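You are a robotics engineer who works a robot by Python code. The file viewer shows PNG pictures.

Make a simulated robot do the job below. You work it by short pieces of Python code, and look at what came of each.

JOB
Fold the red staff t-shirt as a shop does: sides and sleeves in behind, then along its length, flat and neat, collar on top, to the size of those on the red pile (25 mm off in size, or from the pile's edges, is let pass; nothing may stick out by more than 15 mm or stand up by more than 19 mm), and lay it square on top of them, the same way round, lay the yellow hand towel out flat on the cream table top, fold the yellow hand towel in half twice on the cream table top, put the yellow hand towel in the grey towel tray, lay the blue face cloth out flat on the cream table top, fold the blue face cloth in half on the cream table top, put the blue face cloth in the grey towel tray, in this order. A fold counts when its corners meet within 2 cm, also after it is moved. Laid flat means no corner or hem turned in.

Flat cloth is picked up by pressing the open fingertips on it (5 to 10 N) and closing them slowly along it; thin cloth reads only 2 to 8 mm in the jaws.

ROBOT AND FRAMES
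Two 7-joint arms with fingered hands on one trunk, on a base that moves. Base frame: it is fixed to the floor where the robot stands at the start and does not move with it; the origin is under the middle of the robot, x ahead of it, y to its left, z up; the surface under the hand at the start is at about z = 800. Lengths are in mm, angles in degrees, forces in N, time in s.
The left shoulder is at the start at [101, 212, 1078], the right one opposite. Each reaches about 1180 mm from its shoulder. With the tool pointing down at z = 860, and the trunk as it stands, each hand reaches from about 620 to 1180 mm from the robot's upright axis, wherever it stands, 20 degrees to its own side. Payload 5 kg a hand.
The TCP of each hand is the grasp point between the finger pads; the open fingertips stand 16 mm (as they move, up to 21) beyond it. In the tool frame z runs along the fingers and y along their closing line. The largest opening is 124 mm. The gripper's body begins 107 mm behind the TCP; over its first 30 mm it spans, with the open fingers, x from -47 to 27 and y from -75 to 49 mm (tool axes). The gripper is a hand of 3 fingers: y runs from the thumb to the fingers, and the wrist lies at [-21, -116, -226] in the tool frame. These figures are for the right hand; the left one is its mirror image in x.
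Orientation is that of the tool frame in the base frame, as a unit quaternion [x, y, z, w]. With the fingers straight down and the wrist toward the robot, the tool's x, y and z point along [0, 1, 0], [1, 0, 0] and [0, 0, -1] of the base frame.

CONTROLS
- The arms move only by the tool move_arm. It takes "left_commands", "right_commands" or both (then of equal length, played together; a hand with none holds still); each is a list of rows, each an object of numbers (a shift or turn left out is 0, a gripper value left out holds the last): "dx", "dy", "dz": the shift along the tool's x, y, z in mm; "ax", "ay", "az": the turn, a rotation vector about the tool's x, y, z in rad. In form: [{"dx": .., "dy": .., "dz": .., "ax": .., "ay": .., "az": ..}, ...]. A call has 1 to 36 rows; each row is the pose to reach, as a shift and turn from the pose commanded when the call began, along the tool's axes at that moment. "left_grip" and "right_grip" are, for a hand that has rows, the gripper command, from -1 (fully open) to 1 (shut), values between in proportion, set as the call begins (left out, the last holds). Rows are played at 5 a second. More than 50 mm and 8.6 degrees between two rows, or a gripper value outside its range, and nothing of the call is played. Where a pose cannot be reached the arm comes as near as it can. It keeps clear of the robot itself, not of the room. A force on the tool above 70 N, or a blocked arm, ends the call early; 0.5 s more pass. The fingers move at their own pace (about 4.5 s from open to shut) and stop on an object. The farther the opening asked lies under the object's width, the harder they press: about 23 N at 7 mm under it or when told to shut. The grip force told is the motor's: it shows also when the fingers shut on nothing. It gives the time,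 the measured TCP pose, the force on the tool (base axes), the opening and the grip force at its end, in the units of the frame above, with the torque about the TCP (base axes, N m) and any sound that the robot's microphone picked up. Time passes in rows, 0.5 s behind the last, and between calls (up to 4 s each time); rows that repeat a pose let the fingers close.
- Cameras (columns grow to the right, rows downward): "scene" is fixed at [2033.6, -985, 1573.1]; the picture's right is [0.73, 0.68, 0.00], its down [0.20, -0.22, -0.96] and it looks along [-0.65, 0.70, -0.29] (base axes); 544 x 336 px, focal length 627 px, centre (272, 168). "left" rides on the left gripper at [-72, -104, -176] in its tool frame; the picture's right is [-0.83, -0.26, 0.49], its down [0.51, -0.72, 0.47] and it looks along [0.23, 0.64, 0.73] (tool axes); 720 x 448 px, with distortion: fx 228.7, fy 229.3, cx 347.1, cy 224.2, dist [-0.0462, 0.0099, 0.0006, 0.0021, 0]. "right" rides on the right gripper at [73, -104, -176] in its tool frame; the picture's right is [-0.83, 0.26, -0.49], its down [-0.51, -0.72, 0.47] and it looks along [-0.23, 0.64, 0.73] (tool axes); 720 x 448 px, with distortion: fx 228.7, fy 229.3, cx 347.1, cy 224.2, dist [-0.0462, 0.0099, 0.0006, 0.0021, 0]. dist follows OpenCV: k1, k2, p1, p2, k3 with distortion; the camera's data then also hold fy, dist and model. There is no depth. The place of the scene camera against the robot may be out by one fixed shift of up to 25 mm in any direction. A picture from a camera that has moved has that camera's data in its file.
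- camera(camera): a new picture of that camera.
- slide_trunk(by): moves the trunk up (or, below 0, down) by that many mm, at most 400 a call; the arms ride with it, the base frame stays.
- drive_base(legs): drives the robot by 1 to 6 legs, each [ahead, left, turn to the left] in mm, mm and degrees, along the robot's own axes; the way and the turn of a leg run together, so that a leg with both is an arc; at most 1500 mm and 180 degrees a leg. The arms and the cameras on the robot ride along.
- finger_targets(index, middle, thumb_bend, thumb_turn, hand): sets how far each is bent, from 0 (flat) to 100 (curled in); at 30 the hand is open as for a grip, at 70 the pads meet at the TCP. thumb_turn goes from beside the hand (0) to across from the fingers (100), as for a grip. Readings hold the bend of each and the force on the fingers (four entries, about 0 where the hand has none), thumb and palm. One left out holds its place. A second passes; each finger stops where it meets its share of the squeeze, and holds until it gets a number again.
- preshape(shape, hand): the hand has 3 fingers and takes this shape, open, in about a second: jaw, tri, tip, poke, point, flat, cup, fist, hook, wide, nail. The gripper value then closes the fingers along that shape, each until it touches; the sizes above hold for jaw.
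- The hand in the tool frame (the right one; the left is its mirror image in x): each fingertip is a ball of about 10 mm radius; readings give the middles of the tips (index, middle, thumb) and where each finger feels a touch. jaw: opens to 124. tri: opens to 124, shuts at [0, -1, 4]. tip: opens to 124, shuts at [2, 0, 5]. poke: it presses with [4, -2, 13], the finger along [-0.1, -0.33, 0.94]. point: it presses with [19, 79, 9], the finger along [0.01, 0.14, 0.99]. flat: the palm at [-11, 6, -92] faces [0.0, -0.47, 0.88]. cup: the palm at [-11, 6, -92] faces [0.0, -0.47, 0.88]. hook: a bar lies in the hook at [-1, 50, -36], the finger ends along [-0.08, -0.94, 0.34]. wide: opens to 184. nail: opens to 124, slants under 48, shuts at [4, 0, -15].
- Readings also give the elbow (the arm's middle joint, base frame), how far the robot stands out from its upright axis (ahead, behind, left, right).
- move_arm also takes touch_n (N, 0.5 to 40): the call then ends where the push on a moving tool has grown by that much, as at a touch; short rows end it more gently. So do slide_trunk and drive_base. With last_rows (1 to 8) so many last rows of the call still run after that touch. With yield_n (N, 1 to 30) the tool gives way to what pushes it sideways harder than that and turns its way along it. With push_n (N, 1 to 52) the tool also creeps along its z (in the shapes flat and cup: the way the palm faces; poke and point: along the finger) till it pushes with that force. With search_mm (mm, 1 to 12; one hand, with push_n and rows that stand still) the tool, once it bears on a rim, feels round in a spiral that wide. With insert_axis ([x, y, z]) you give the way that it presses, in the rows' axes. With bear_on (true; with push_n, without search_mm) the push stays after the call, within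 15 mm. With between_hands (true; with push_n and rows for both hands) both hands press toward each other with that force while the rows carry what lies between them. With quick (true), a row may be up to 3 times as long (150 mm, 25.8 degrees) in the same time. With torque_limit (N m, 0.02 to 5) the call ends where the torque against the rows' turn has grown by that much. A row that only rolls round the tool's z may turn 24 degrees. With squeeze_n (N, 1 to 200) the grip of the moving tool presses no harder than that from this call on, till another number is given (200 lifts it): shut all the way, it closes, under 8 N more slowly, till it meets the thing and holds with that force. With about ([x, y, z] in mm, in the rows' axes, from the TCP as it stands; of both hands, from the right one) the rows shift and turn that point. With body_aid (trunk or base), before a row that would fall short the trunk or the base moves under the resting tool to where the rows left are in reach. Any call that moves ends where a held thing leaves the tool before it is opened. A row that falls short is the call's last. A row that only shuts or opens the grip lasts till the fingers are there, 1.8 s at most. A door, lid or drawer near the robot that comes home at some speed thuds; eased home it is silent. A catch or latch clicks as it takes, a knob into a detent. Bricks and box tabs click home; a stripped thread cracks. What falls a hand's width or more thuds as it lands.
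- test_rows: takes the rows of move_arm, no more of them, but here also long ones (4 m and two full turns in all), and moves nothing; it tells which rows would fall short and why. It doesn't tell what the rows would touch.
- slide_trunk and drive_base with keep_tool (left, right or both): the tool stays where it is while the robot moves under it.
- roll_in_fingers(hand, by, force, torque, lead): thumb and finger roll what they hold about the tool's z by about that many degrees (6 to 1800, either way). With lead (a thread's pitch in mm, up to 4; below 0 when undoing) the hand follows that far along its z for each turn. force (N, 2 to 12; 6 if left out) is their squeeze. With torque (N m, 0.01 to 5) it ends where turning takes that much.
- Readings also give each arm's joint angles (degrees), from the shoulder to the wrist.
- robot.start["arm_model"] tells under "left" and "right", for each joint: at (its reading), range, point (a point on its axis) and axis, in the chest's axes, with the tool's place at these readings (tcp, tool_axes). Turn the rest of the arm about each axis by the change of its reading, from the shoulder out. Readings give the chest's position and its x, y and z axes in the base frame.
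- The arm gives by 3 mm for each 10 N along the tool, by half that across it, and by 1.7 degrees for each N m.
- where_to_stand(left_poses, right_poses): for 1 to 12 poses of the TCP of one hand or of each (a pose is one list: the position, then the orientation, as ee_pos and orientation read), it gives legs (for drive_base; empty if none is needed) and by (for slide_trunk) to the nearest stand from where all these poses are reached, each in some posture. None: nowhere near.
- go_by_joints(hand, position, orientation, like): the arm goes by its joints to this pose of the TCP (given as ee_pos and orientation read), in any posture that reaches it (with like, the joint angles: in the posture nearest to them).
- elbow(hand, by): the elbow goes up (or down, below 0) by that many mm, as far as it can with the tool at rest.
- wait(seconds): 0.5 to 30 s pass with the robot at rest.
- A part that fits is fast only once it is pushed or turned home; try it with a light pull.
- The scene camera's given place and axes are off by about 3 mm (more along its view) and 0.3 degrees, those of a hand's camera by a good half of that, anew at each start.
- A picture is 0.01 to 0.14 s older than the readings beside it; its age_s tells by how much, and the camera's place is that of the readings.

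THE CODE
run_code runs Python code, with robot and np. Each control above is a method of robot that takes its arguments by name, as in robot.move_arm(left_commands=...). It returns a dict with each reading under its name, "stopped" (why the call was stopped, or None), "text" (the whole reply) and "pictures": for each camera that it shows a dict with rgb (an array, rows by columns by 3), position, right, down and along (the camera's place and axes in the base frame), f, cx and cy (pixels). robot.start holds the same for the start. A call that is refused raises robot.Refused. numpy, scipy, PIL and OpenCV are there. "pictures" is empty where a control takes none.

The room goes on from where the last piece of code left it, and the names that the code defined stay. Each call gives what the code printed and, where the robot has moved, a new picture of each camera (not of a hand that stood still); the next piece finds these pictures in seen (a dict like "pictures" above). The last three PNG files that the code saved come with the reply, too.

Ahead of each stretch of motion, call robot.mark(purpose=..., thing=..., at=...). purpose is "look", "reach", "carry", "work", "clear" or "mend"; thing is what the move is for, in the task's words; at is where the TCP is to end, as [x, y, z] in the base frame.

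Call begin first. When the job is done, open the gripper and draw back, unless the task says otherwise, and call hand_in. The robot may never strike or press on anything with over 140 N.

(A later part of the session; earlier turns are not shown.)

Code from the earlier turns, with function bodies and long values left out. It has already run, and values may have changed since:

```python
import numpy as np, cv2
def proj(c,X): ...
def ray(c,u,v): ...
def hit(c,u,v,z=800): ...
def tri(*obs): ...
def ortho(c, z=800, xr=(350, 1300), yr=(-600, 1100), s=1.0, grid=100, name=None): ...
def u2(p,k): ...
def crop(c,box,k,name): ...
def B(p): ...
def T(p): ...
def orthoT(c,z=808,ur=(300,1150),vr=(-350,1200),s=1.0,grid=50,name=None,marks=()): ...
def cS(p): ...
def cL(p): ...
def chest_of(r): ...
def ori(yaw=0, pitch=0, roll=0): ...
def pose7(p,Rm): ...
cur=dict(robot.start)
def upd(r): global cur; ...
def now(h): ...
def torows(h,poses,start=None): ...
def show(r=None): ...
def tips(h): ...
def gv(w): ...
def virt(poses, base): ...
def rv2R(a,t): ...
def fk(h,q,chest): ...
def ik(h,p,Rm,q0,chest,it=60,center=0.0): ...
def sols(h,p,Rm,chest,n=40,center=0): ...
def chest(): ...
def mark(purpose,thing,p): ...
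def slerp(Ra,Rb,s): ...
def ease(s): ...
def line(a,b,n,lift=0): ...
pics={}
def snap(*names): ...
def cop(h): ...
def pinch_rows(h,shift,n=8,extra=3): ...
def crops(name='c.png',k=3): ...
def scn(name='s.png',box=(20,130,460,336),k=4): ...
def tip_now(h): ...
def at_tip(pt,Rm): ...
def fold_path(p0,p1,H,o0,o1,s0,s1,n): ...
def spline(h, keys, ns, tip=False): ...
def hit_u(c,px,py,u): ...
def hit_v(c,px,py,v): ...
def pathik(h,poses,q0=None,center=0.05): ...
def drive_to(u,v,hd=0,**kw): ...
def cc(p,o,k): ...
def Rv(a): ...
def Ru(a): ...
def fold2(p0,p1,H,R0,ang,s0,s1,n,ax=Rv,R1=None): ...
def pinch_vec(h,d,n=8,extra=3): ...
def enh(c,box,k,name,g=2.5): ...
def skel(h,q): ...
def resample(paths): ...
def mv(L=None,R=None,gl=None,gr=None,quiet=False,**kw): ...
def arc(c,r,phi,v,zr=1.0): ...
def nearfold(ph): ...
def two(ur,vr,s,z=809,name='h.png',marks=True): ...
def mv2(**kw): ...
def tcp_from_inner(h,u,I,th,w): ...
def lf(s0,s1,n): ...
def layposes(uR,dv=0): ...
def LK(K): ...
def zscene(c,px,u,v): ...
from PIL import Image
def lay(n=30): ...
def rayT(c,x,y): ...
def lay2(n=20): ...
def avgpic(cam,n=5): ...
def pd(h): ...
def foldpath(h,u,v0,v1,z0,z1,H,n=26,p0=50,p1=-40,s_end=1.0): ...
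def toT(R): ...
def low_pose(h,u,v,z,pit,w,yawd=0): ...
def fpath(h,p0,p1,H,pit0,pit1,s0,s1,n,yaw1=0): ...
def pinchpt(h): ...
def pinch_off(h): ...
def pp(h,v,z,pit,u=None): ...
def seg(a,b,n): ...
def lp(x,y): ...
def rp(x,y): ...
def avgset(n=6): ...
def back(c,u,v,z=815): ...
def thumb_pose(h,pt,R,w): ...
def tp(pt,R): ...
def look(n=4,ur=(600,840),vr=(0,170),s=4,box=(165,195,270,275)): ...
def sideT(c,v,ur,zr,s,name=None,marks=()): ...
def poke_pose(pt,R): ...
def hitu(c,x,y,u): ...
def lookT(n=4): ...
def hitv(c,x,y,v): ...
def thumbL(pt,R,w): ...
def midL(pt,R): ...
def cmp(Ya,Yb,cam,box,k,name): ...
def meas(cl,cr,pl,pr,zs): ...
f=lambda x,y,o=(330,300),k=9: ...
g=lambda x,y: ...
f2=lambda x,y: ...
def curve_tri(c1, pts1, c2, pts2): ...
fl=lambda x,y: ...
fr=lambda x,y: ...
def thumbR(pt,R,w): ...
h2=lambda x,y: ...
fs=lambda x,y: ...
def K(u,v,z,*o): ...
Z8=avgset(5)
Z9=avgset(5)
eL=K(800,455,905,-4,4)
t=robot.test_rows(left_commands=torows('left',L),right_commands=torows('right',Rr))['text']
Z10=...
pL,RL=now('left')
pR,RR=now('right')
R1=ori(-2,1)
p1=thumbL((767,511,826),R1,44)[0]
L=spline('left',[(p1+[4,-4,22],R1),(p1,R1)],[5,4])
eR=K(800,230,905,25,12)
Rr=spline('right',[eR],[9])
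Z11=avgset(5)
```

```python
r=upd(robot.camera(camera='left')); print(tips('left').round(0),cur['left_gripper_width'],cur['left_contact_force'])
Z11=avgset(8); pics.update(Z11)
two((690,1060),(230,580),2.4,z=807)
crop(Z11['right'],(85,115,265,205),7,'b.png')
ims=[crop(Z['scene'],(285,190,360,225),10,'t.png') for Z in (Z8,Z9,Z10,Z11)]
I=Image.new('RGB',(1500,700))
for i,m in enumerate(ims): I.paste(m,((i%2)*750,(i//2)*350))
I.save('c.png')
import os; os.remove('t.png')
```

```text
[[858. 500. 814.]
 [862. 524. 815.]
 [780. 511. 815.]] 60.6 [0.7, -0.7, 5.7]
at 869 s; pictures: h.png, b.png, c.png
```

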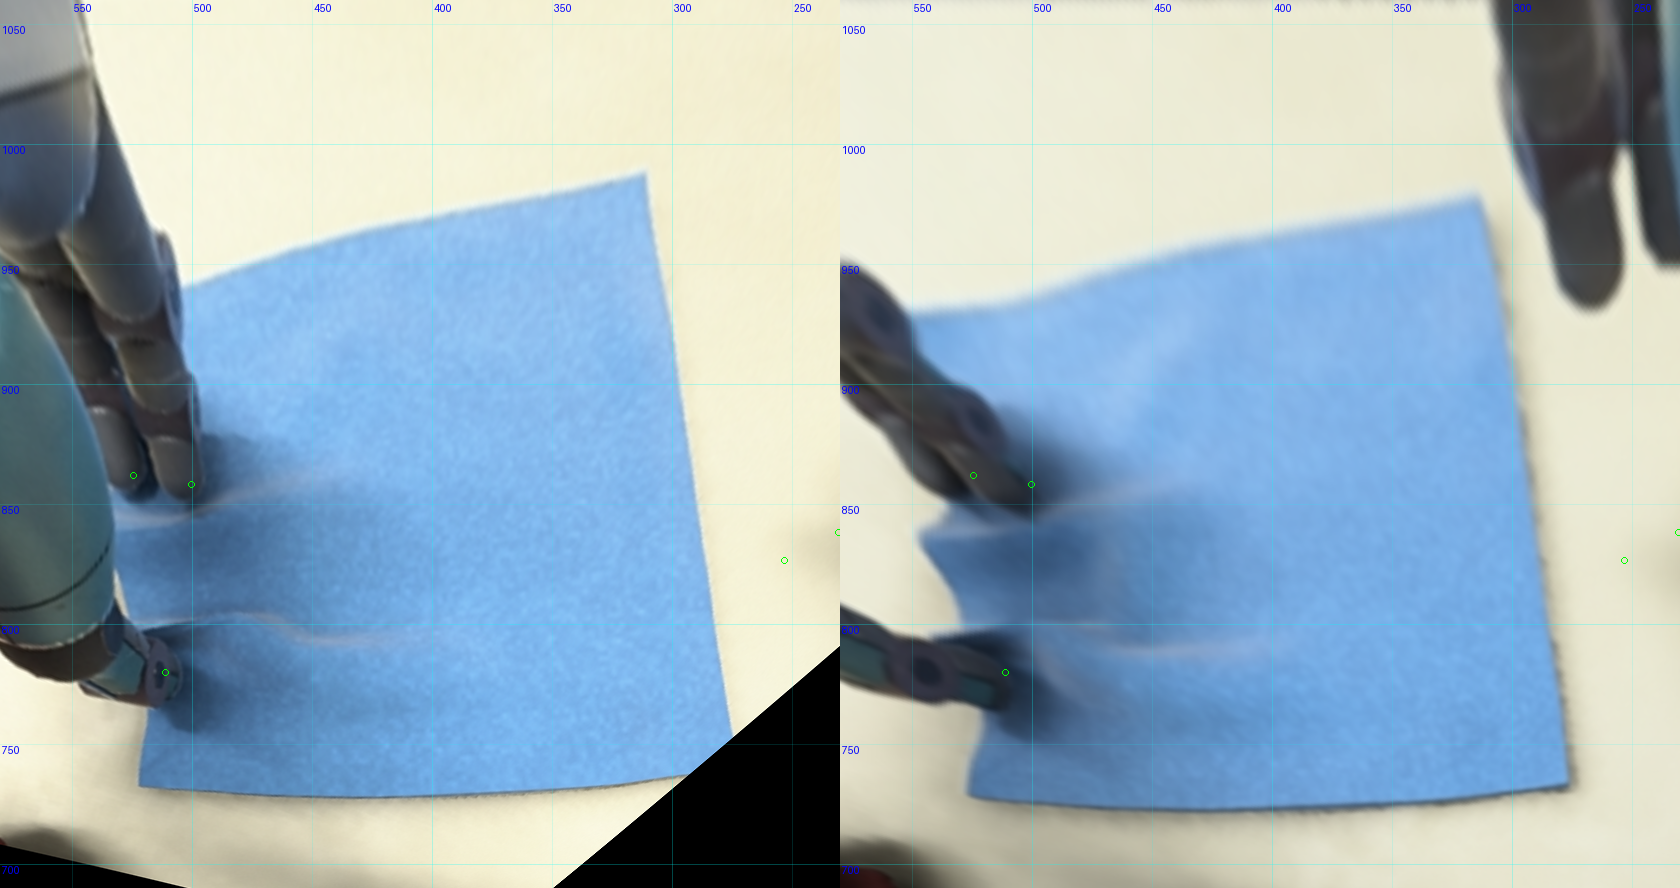

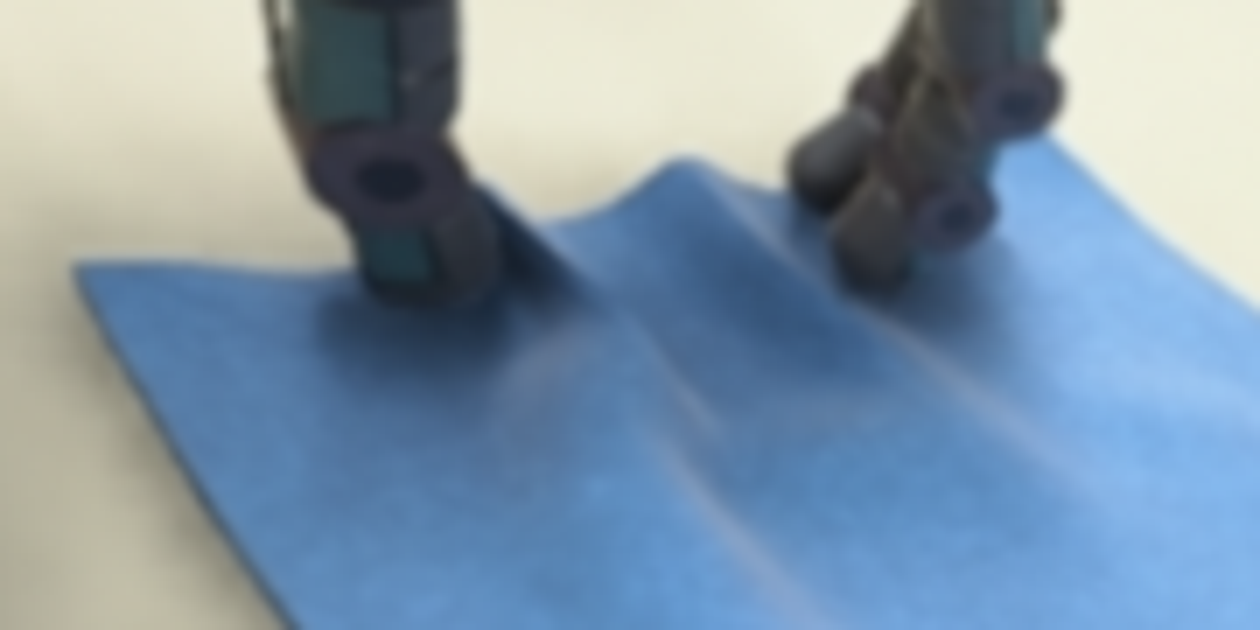

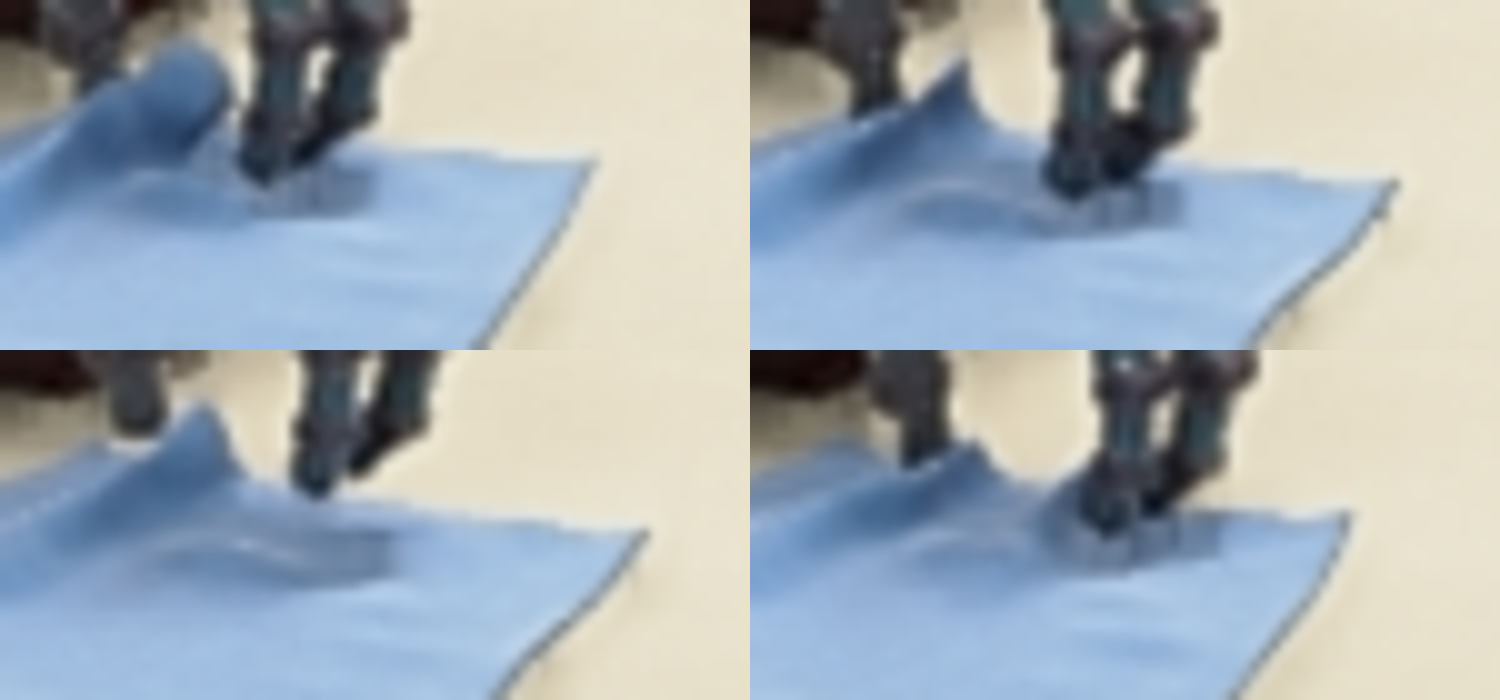

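```python
import inspect
Z12=avgset(5); pics.update(Z12)
two((680,1080),(220,620),2.0,z=808,name='h.png')
crop(Z12['left'],(120,100,600,448),2,'a.png')
crop(Z12['scene'],(130,110,400,290),4,'b.png')
print(now('left')[0],tips('left'),now('right')[0])
```

```text
[819.25997244 509.83973713 819.2       ] [[858.25822866 500.13365386 814.40646698]
 [861.80251317 524.33548028 814.76652975]
 [779.63844431 510.96713419 814.88103199]] [799.53191159 230.00574418 905.7       ]
at 869 s; pictures: h.png, a.png, b.png
```

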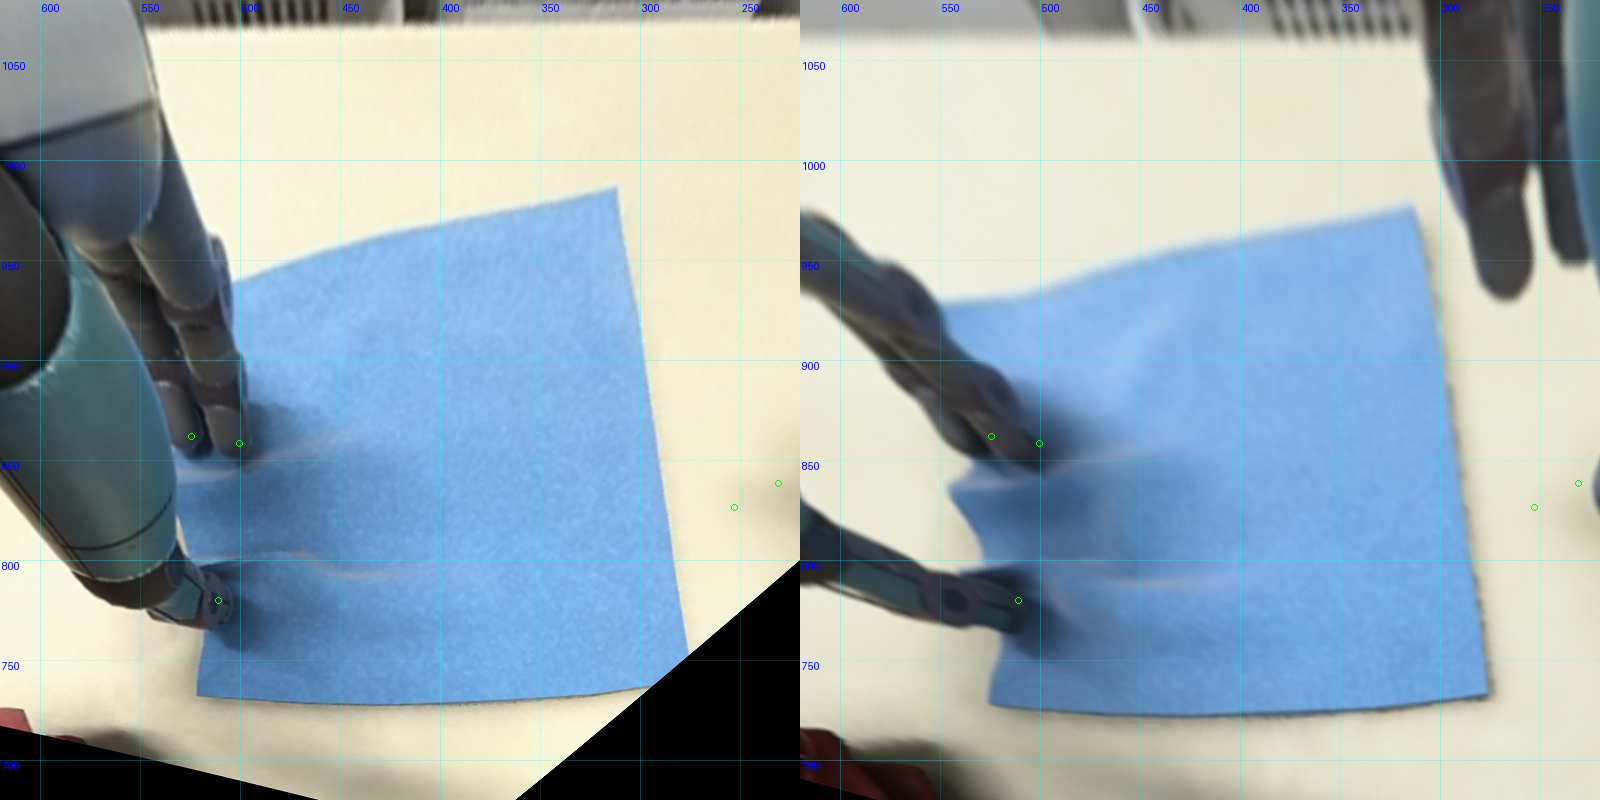

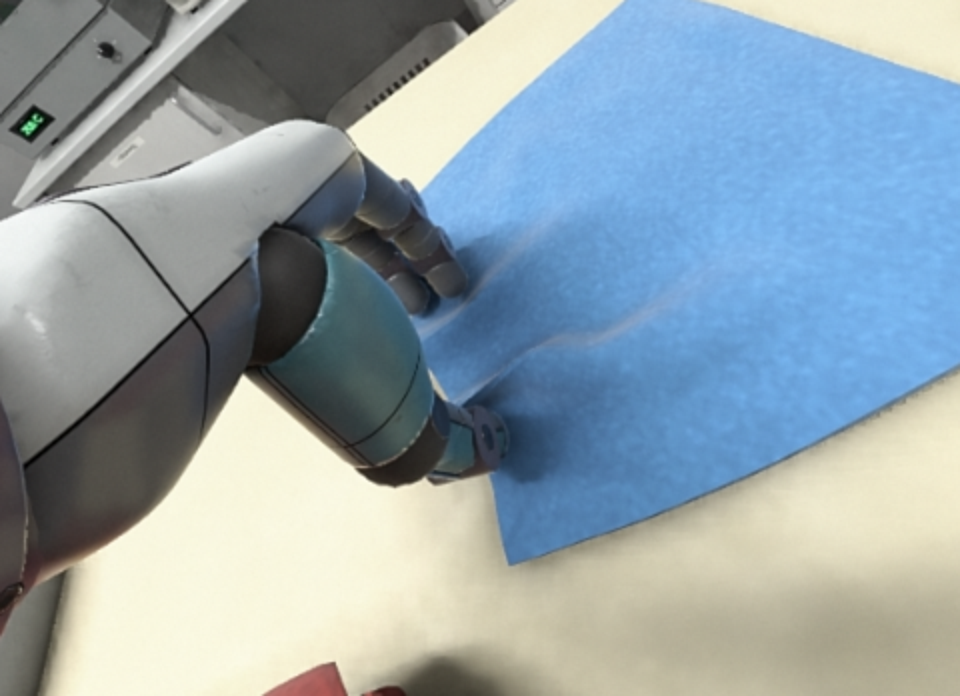

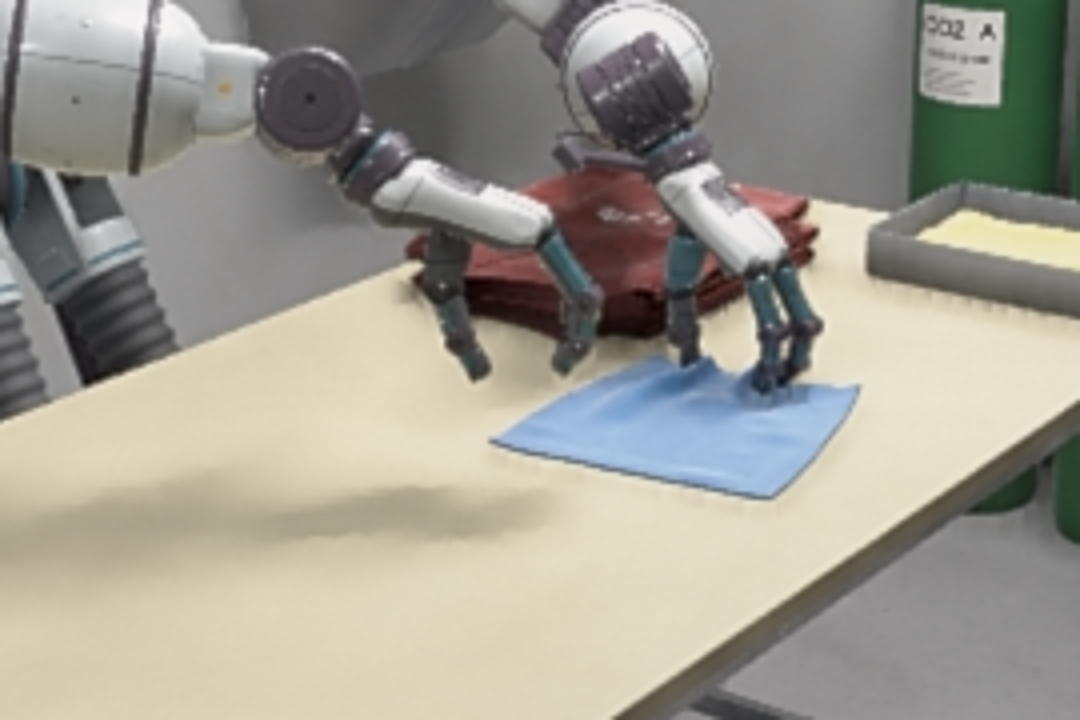

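```python
print(cur['left_force'] if 'left_force' in cur else [k for k in cur.keys()])
p,Rm=now('left')
rows=[(p+np.array([25*min(1,(i+1)/9),1.5*min(1,(i+1)/9),1.5*min(1,(i+1)/3)]),Rm) for i in range(11)]
mark('work','blue face cloth',rows[-1][0])
r=mv(L=rows,gl=gv(110))
print(tips('left'))
two((680,1080),(220,620),2.0,z=808,name='h.png')
crop(pics['scene'],(130,110,400,290),4,'b.png')
```

```text
['stopped', 'text', 'clock', 'left_ee_pos', 'left_orientation', 'left_contact_force', 'left_moment', 'left_gripper_width', 'left_grip_force', 'left_shape', 'left_bend', 'left_finger forces', 'left_fingertips', 'left_joint angles', 'left_elbow', 'right_ee_pos', 'right_orientation', 'right_contact_force', 'right_moment', 'right_gripper_width', 'right_grip_force', 'right_shape', 'right_bend', 'right_finger forces', 'right_fingertips', 'right_joint angles', 'right_elbow', 'trunk travel left (down, up)', 'robot x, y, heading', 'stands out', 'chest position', 'chest axes', 'pictures', 'arm_model', "left joints allow a turn about the tool's z of", "right joints allow a turn about the tool's z of", 'left_mean force', 'right_mean force', 'left_touch', 'stopped in row 8 (left hand)', 'left_still pressing with', 'stopped in row 4 (left hand)', 'right hand out of reach, approached as far as the arm can', 'right_touch', 'stopped in row 3 (left hand)', 'stopped in row 5 (left hand)', 'stopped in row 6 (left hand)', 'left hand out of reach, approached as far as the arm can', 'stopped in row 8 (right hand)', 'taken', 'stopped in row 7 (right hand)', 'stopped in row 4 (right hand)']
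t 871.4 stopped: None
  left [844.5 511.5 819.2] F [-0.2, -0.7, 2.7] w 104.9 g 1.2 q [74, 24, -60, 90, 23, -75, 53] elb [438. 871. 996.]
  right [799.8 230.1 905.6] F [-0.1, -0.4, 0.5] w 49.8 g 0.1 q [91, 63, -82, 105, 54, -35, 31] elb [ 320. -126. 1182.]
[[905.25131146 500.81423204 814.1464348 ]
 [906.32486193 526.09278631 814.66814679]
 [782.9560833  513.19774479 814.4393192 ]]
at 871 s; pictures: scene, left, h.png, b.png
```

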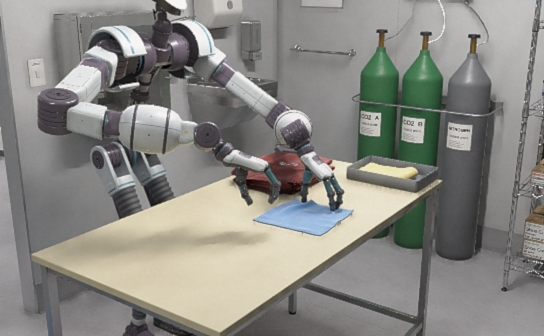

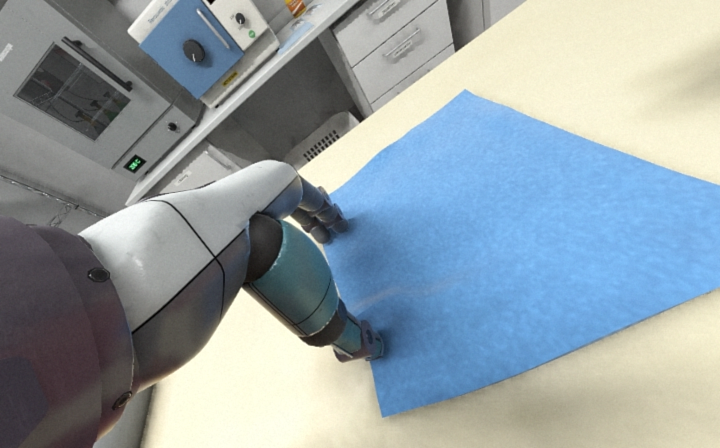

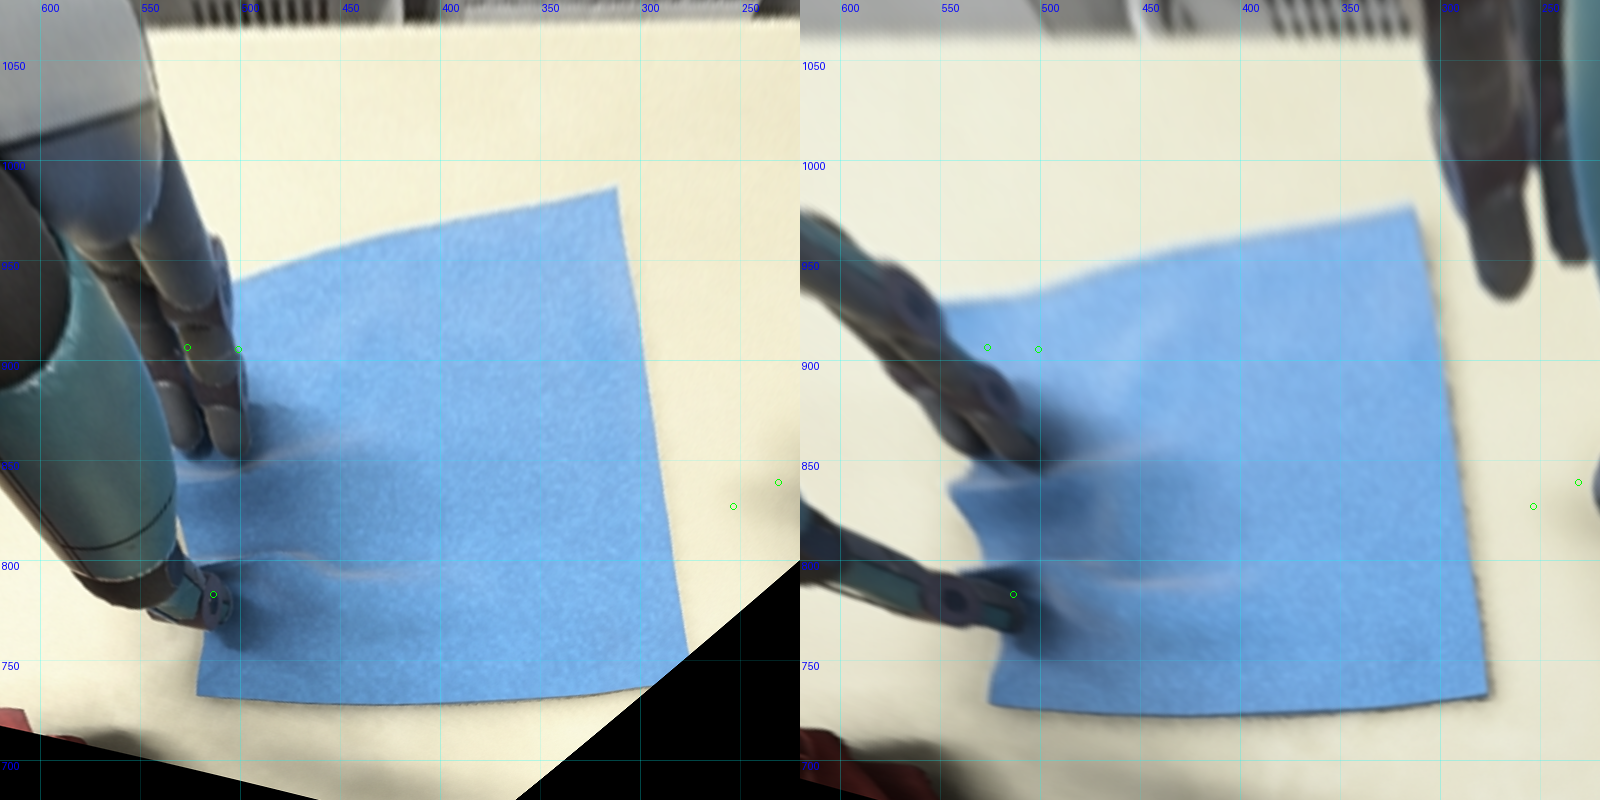

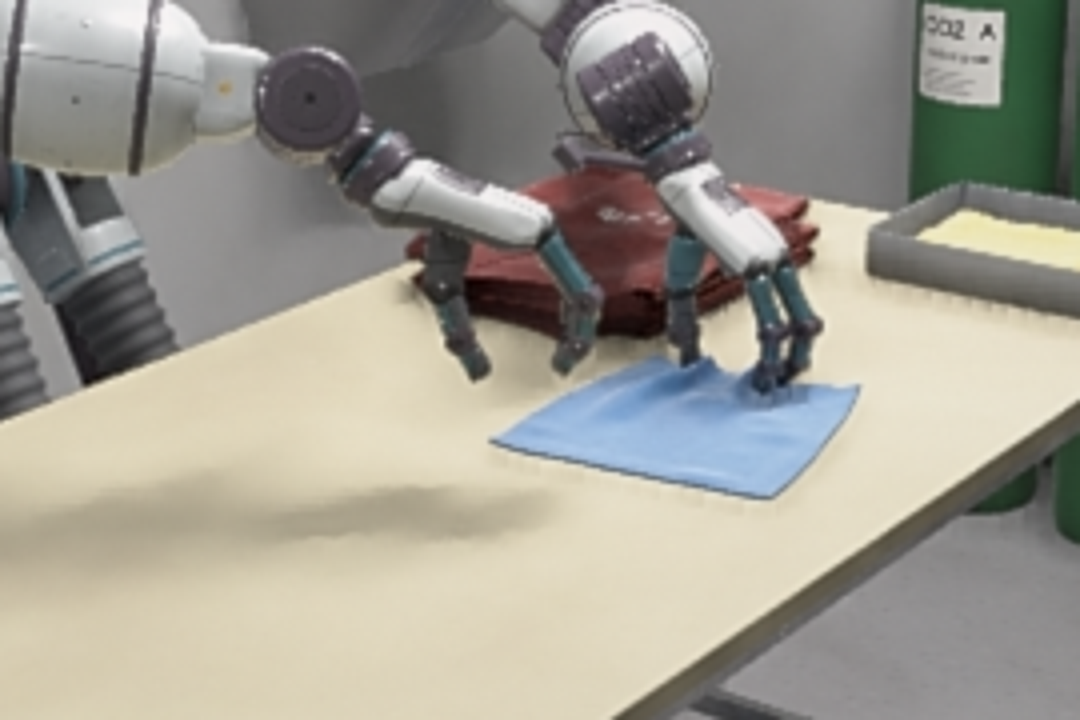

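```python
Z13=avgset(5); pics.update(Z13)
two((680,1080),(220,620),2.0,z=808,name='h.png')
crop(Z13['scene'],(220,170,380,260),6,'b.png')
crop(Z13['right'],(120,0,720,448),2,'a.png')
```

```text
at 871 s; pictures: h.png, b.png, a.png
```

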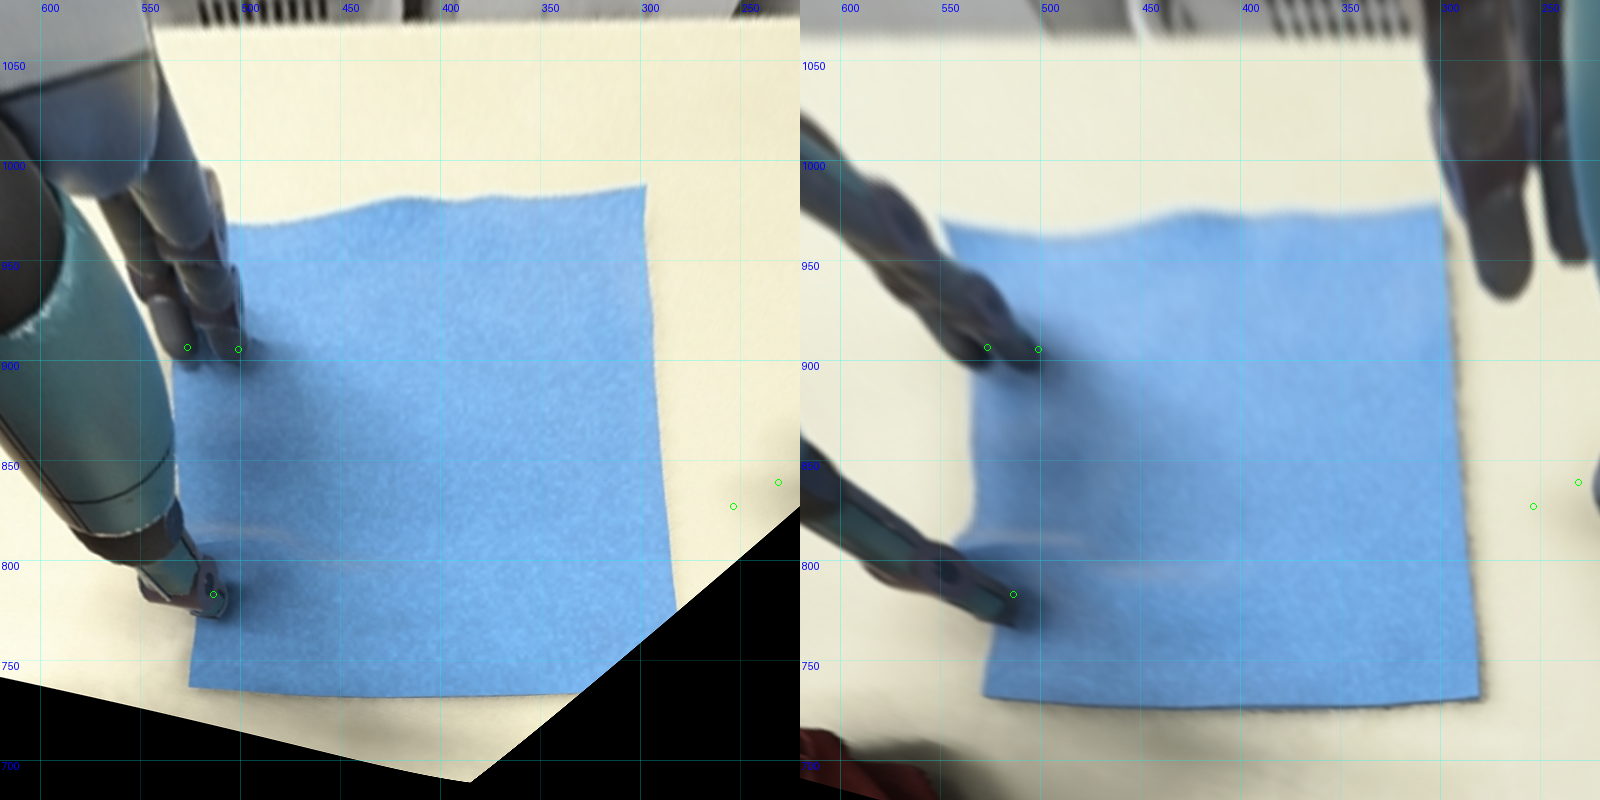

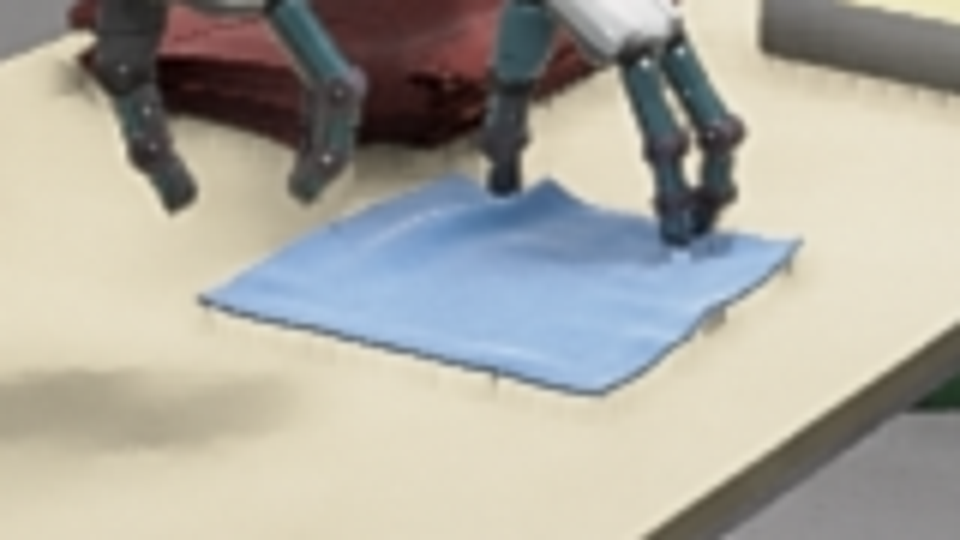

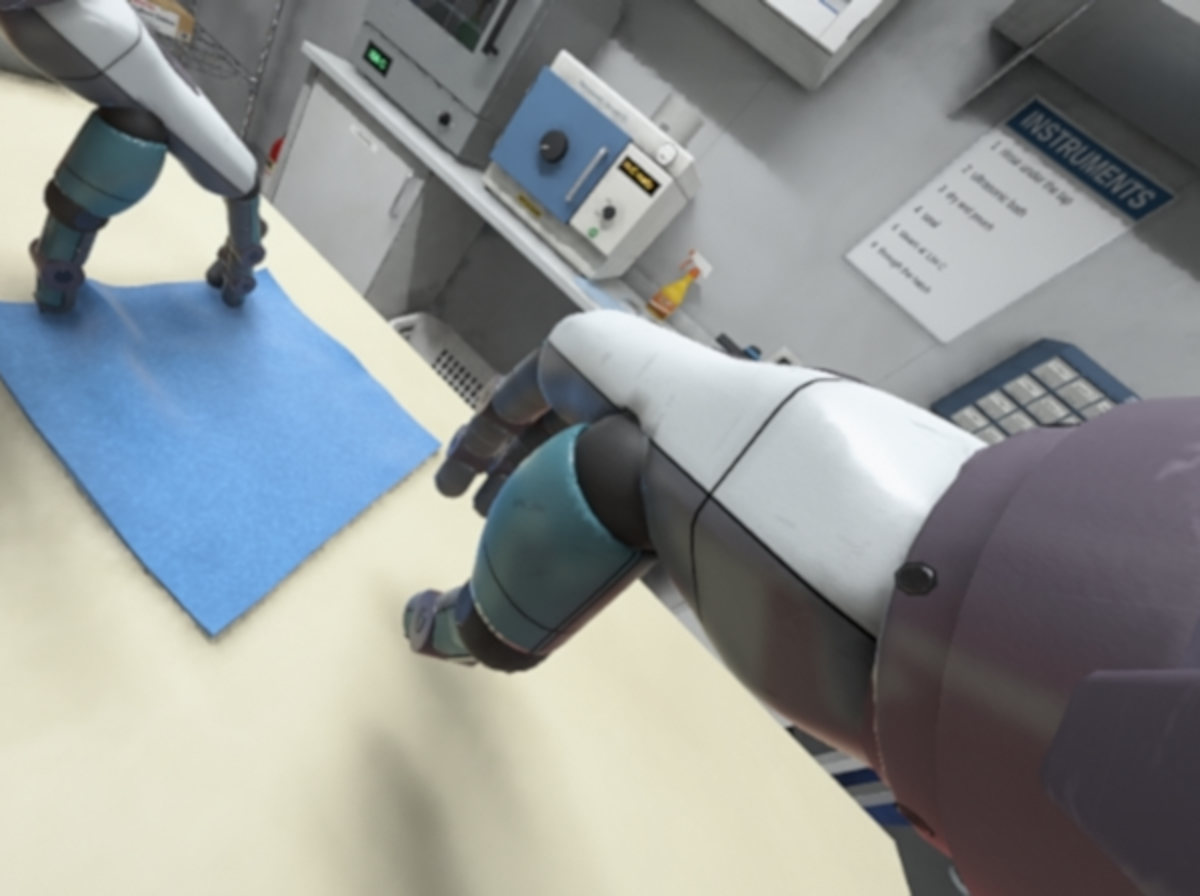

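```python
p,Rm=now('left')
rows=[(p+np.array([9*min(1,(i+1)/4),0.5*min(1,(i+1)/4),0.0]),Rm) for i in range(6)]
mark('work','blue face cloth',rows[-1][0])
r=mv(L=rows,gl=-1)
print(tips('left'))
Z14=avgset(5); pics.update(Z14)
two((680,1080),(220,620),2.0,z=808,name='h.png')
crop(Z14['scene'],(220,170,380,260),6,'b.png')
```

```text
t 873.1 stopped: None
  left [853.5 511.8 817.8] F [-0.3, -0.5, 0.9] w 116.7 g 0.0 q [74, 23, -60, 88, 23, -74, 52] elb [442. 866. 997.]
  right [799.9 230.  905.6] F [-0.1, -0.2, 0.3] w 49.8 g 0.1 q [91, 63, -82, 105, 54, -35, 31] elb [ 320. -126. 1182.]
[[923.31922422 500.31172743 814.37917416]
 [927.89671234 525.3823547  814.39501551]
 [779.6578413  514.25416875 814.53851008]]
at 874 s; pictures: scene, left, h.png, b.png
```

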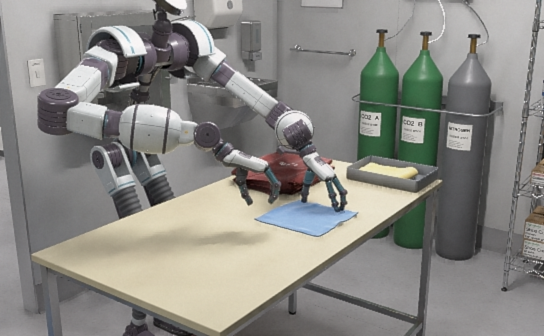

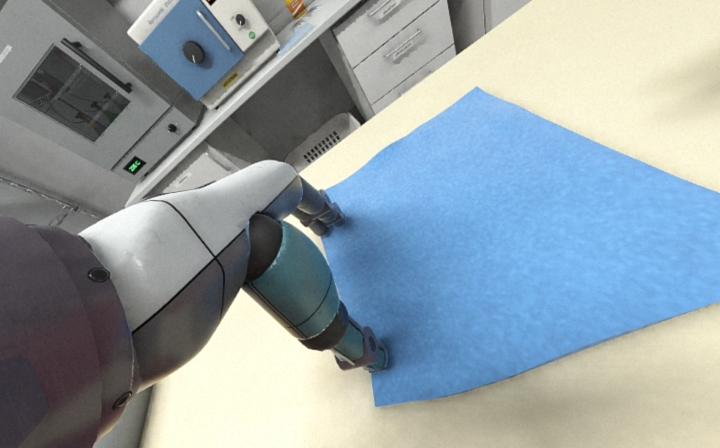

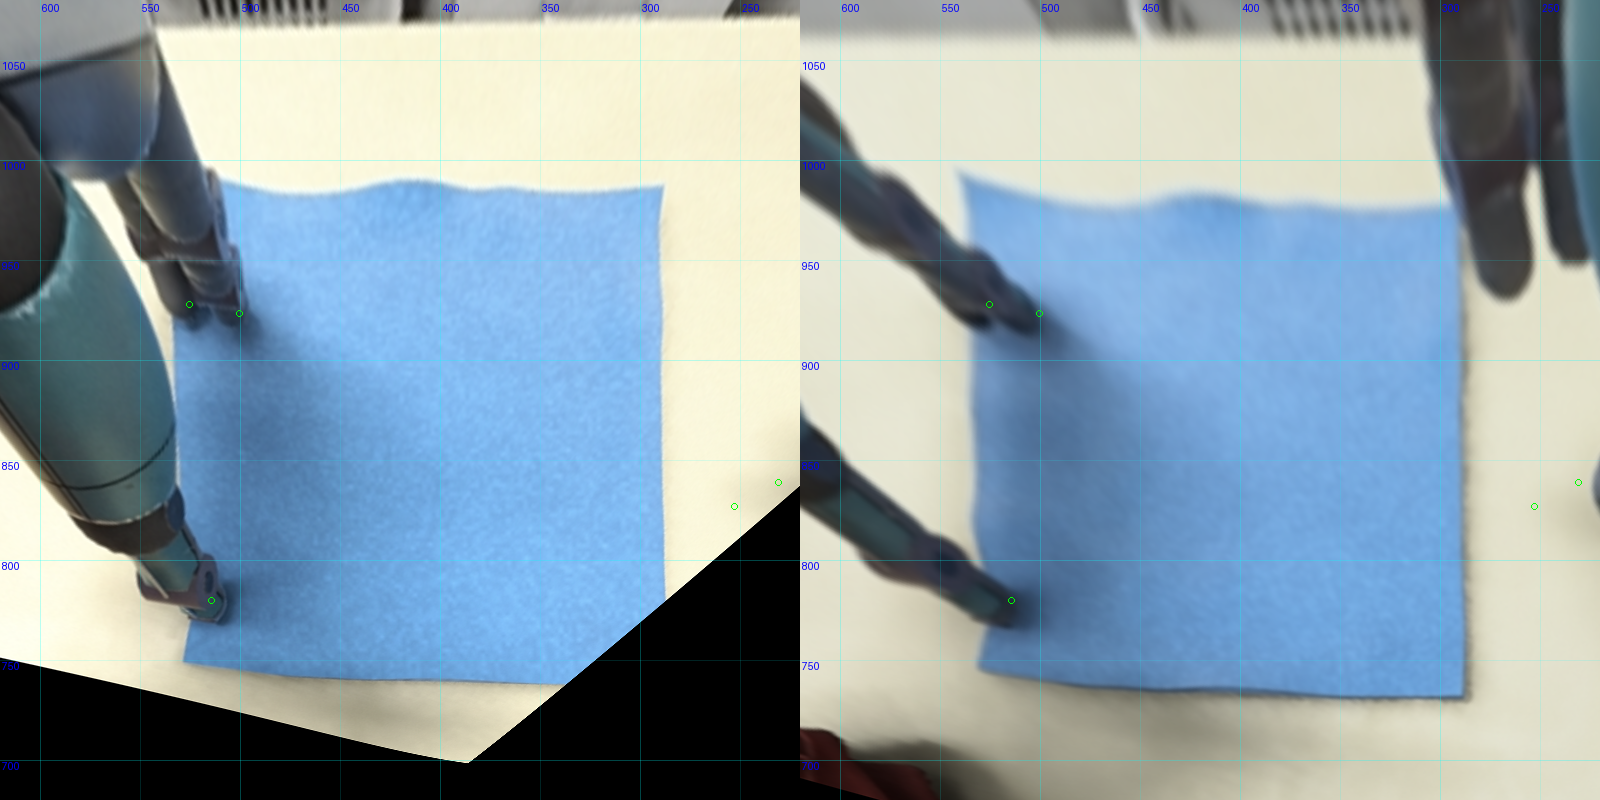

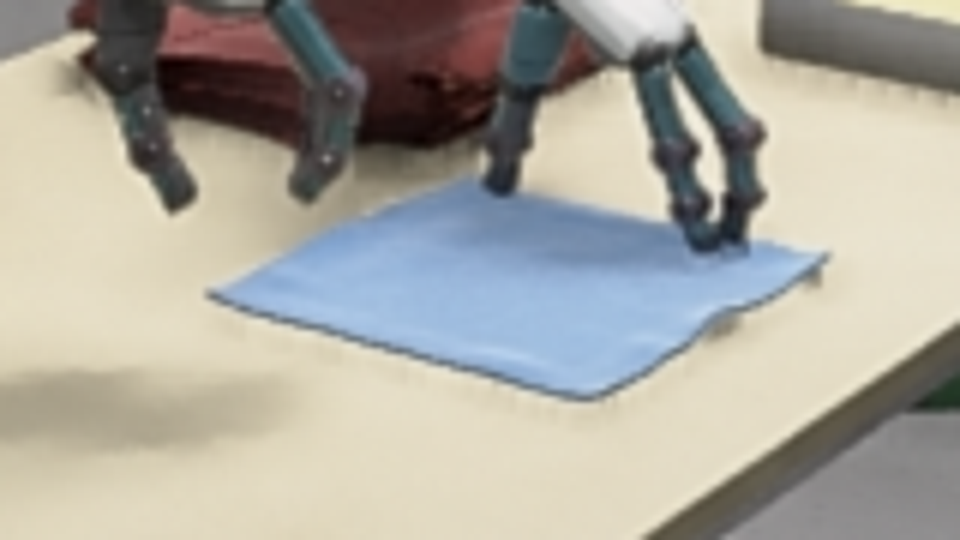

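```python
p,Rm=now('left')
L=[(p+np.array([0,0,12.]),Rm),(p+np.array([1,0,30.]),Rm)]
L+= [(p+np.array([1,0,30.])+(np.array([862,514,885.])-p-np.array([1,0,30.]))*ease(i/6),ori(-2+2*i/6,1)) for i in range(1,7)]
L+=[L[-1]]*6
Rr=spline('right',[K(858,308,885,0,1)],[12]); Rr+=[Rr[-1]]*2
t=robot.test_rows(left_commands=torows('left',L),right_commands=torows('right',Rr))['text']; print(t)
if t.startswith('every'):
    mark('clear','blue face cloth',L[-1][0])
    r=mv(L=L,R=Rr,gl=gv(46),gr=gv(46))
    Z15=avgset(5); pics.update(Z15)
    two((680,1080),(220,620),2.0,z=807,name='h.png')
    crop(Z15['scene'],(220,170,380,260),6,'b.png')
```

```text
every row is in reach
left fingertips at the last pose, as now bent (base frame): [[861.0, 618.0, 882.0], [860.0, 643.0, 881.0], [723.0, 609.0, 882.0]]
right fingertips at the last pose, as now bent (base frame): [[846.0, 426.0, 880.0], [850.0, 401.0, 880.0], [777.0, 408.0, 881.0]]
t 878.9 stopped: None
  left [861.7 514.5 884.4] F [0.2, -0.5, -0.8] w 44.8 g 0.0 q [78, 23, -58, 90, 26, -80, 52] elb [ 460.  867. 1023.]
  right [858.4 307.7 884.1] F [0.0, -0.3, 0.9] w 47.7 g 0.0 q [93, 44, -81, 95, 43, -63, 59] elb [ 429.  -27. 1149.]
at 879 s; pictures: scene, right, left, h.png, b.png
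```

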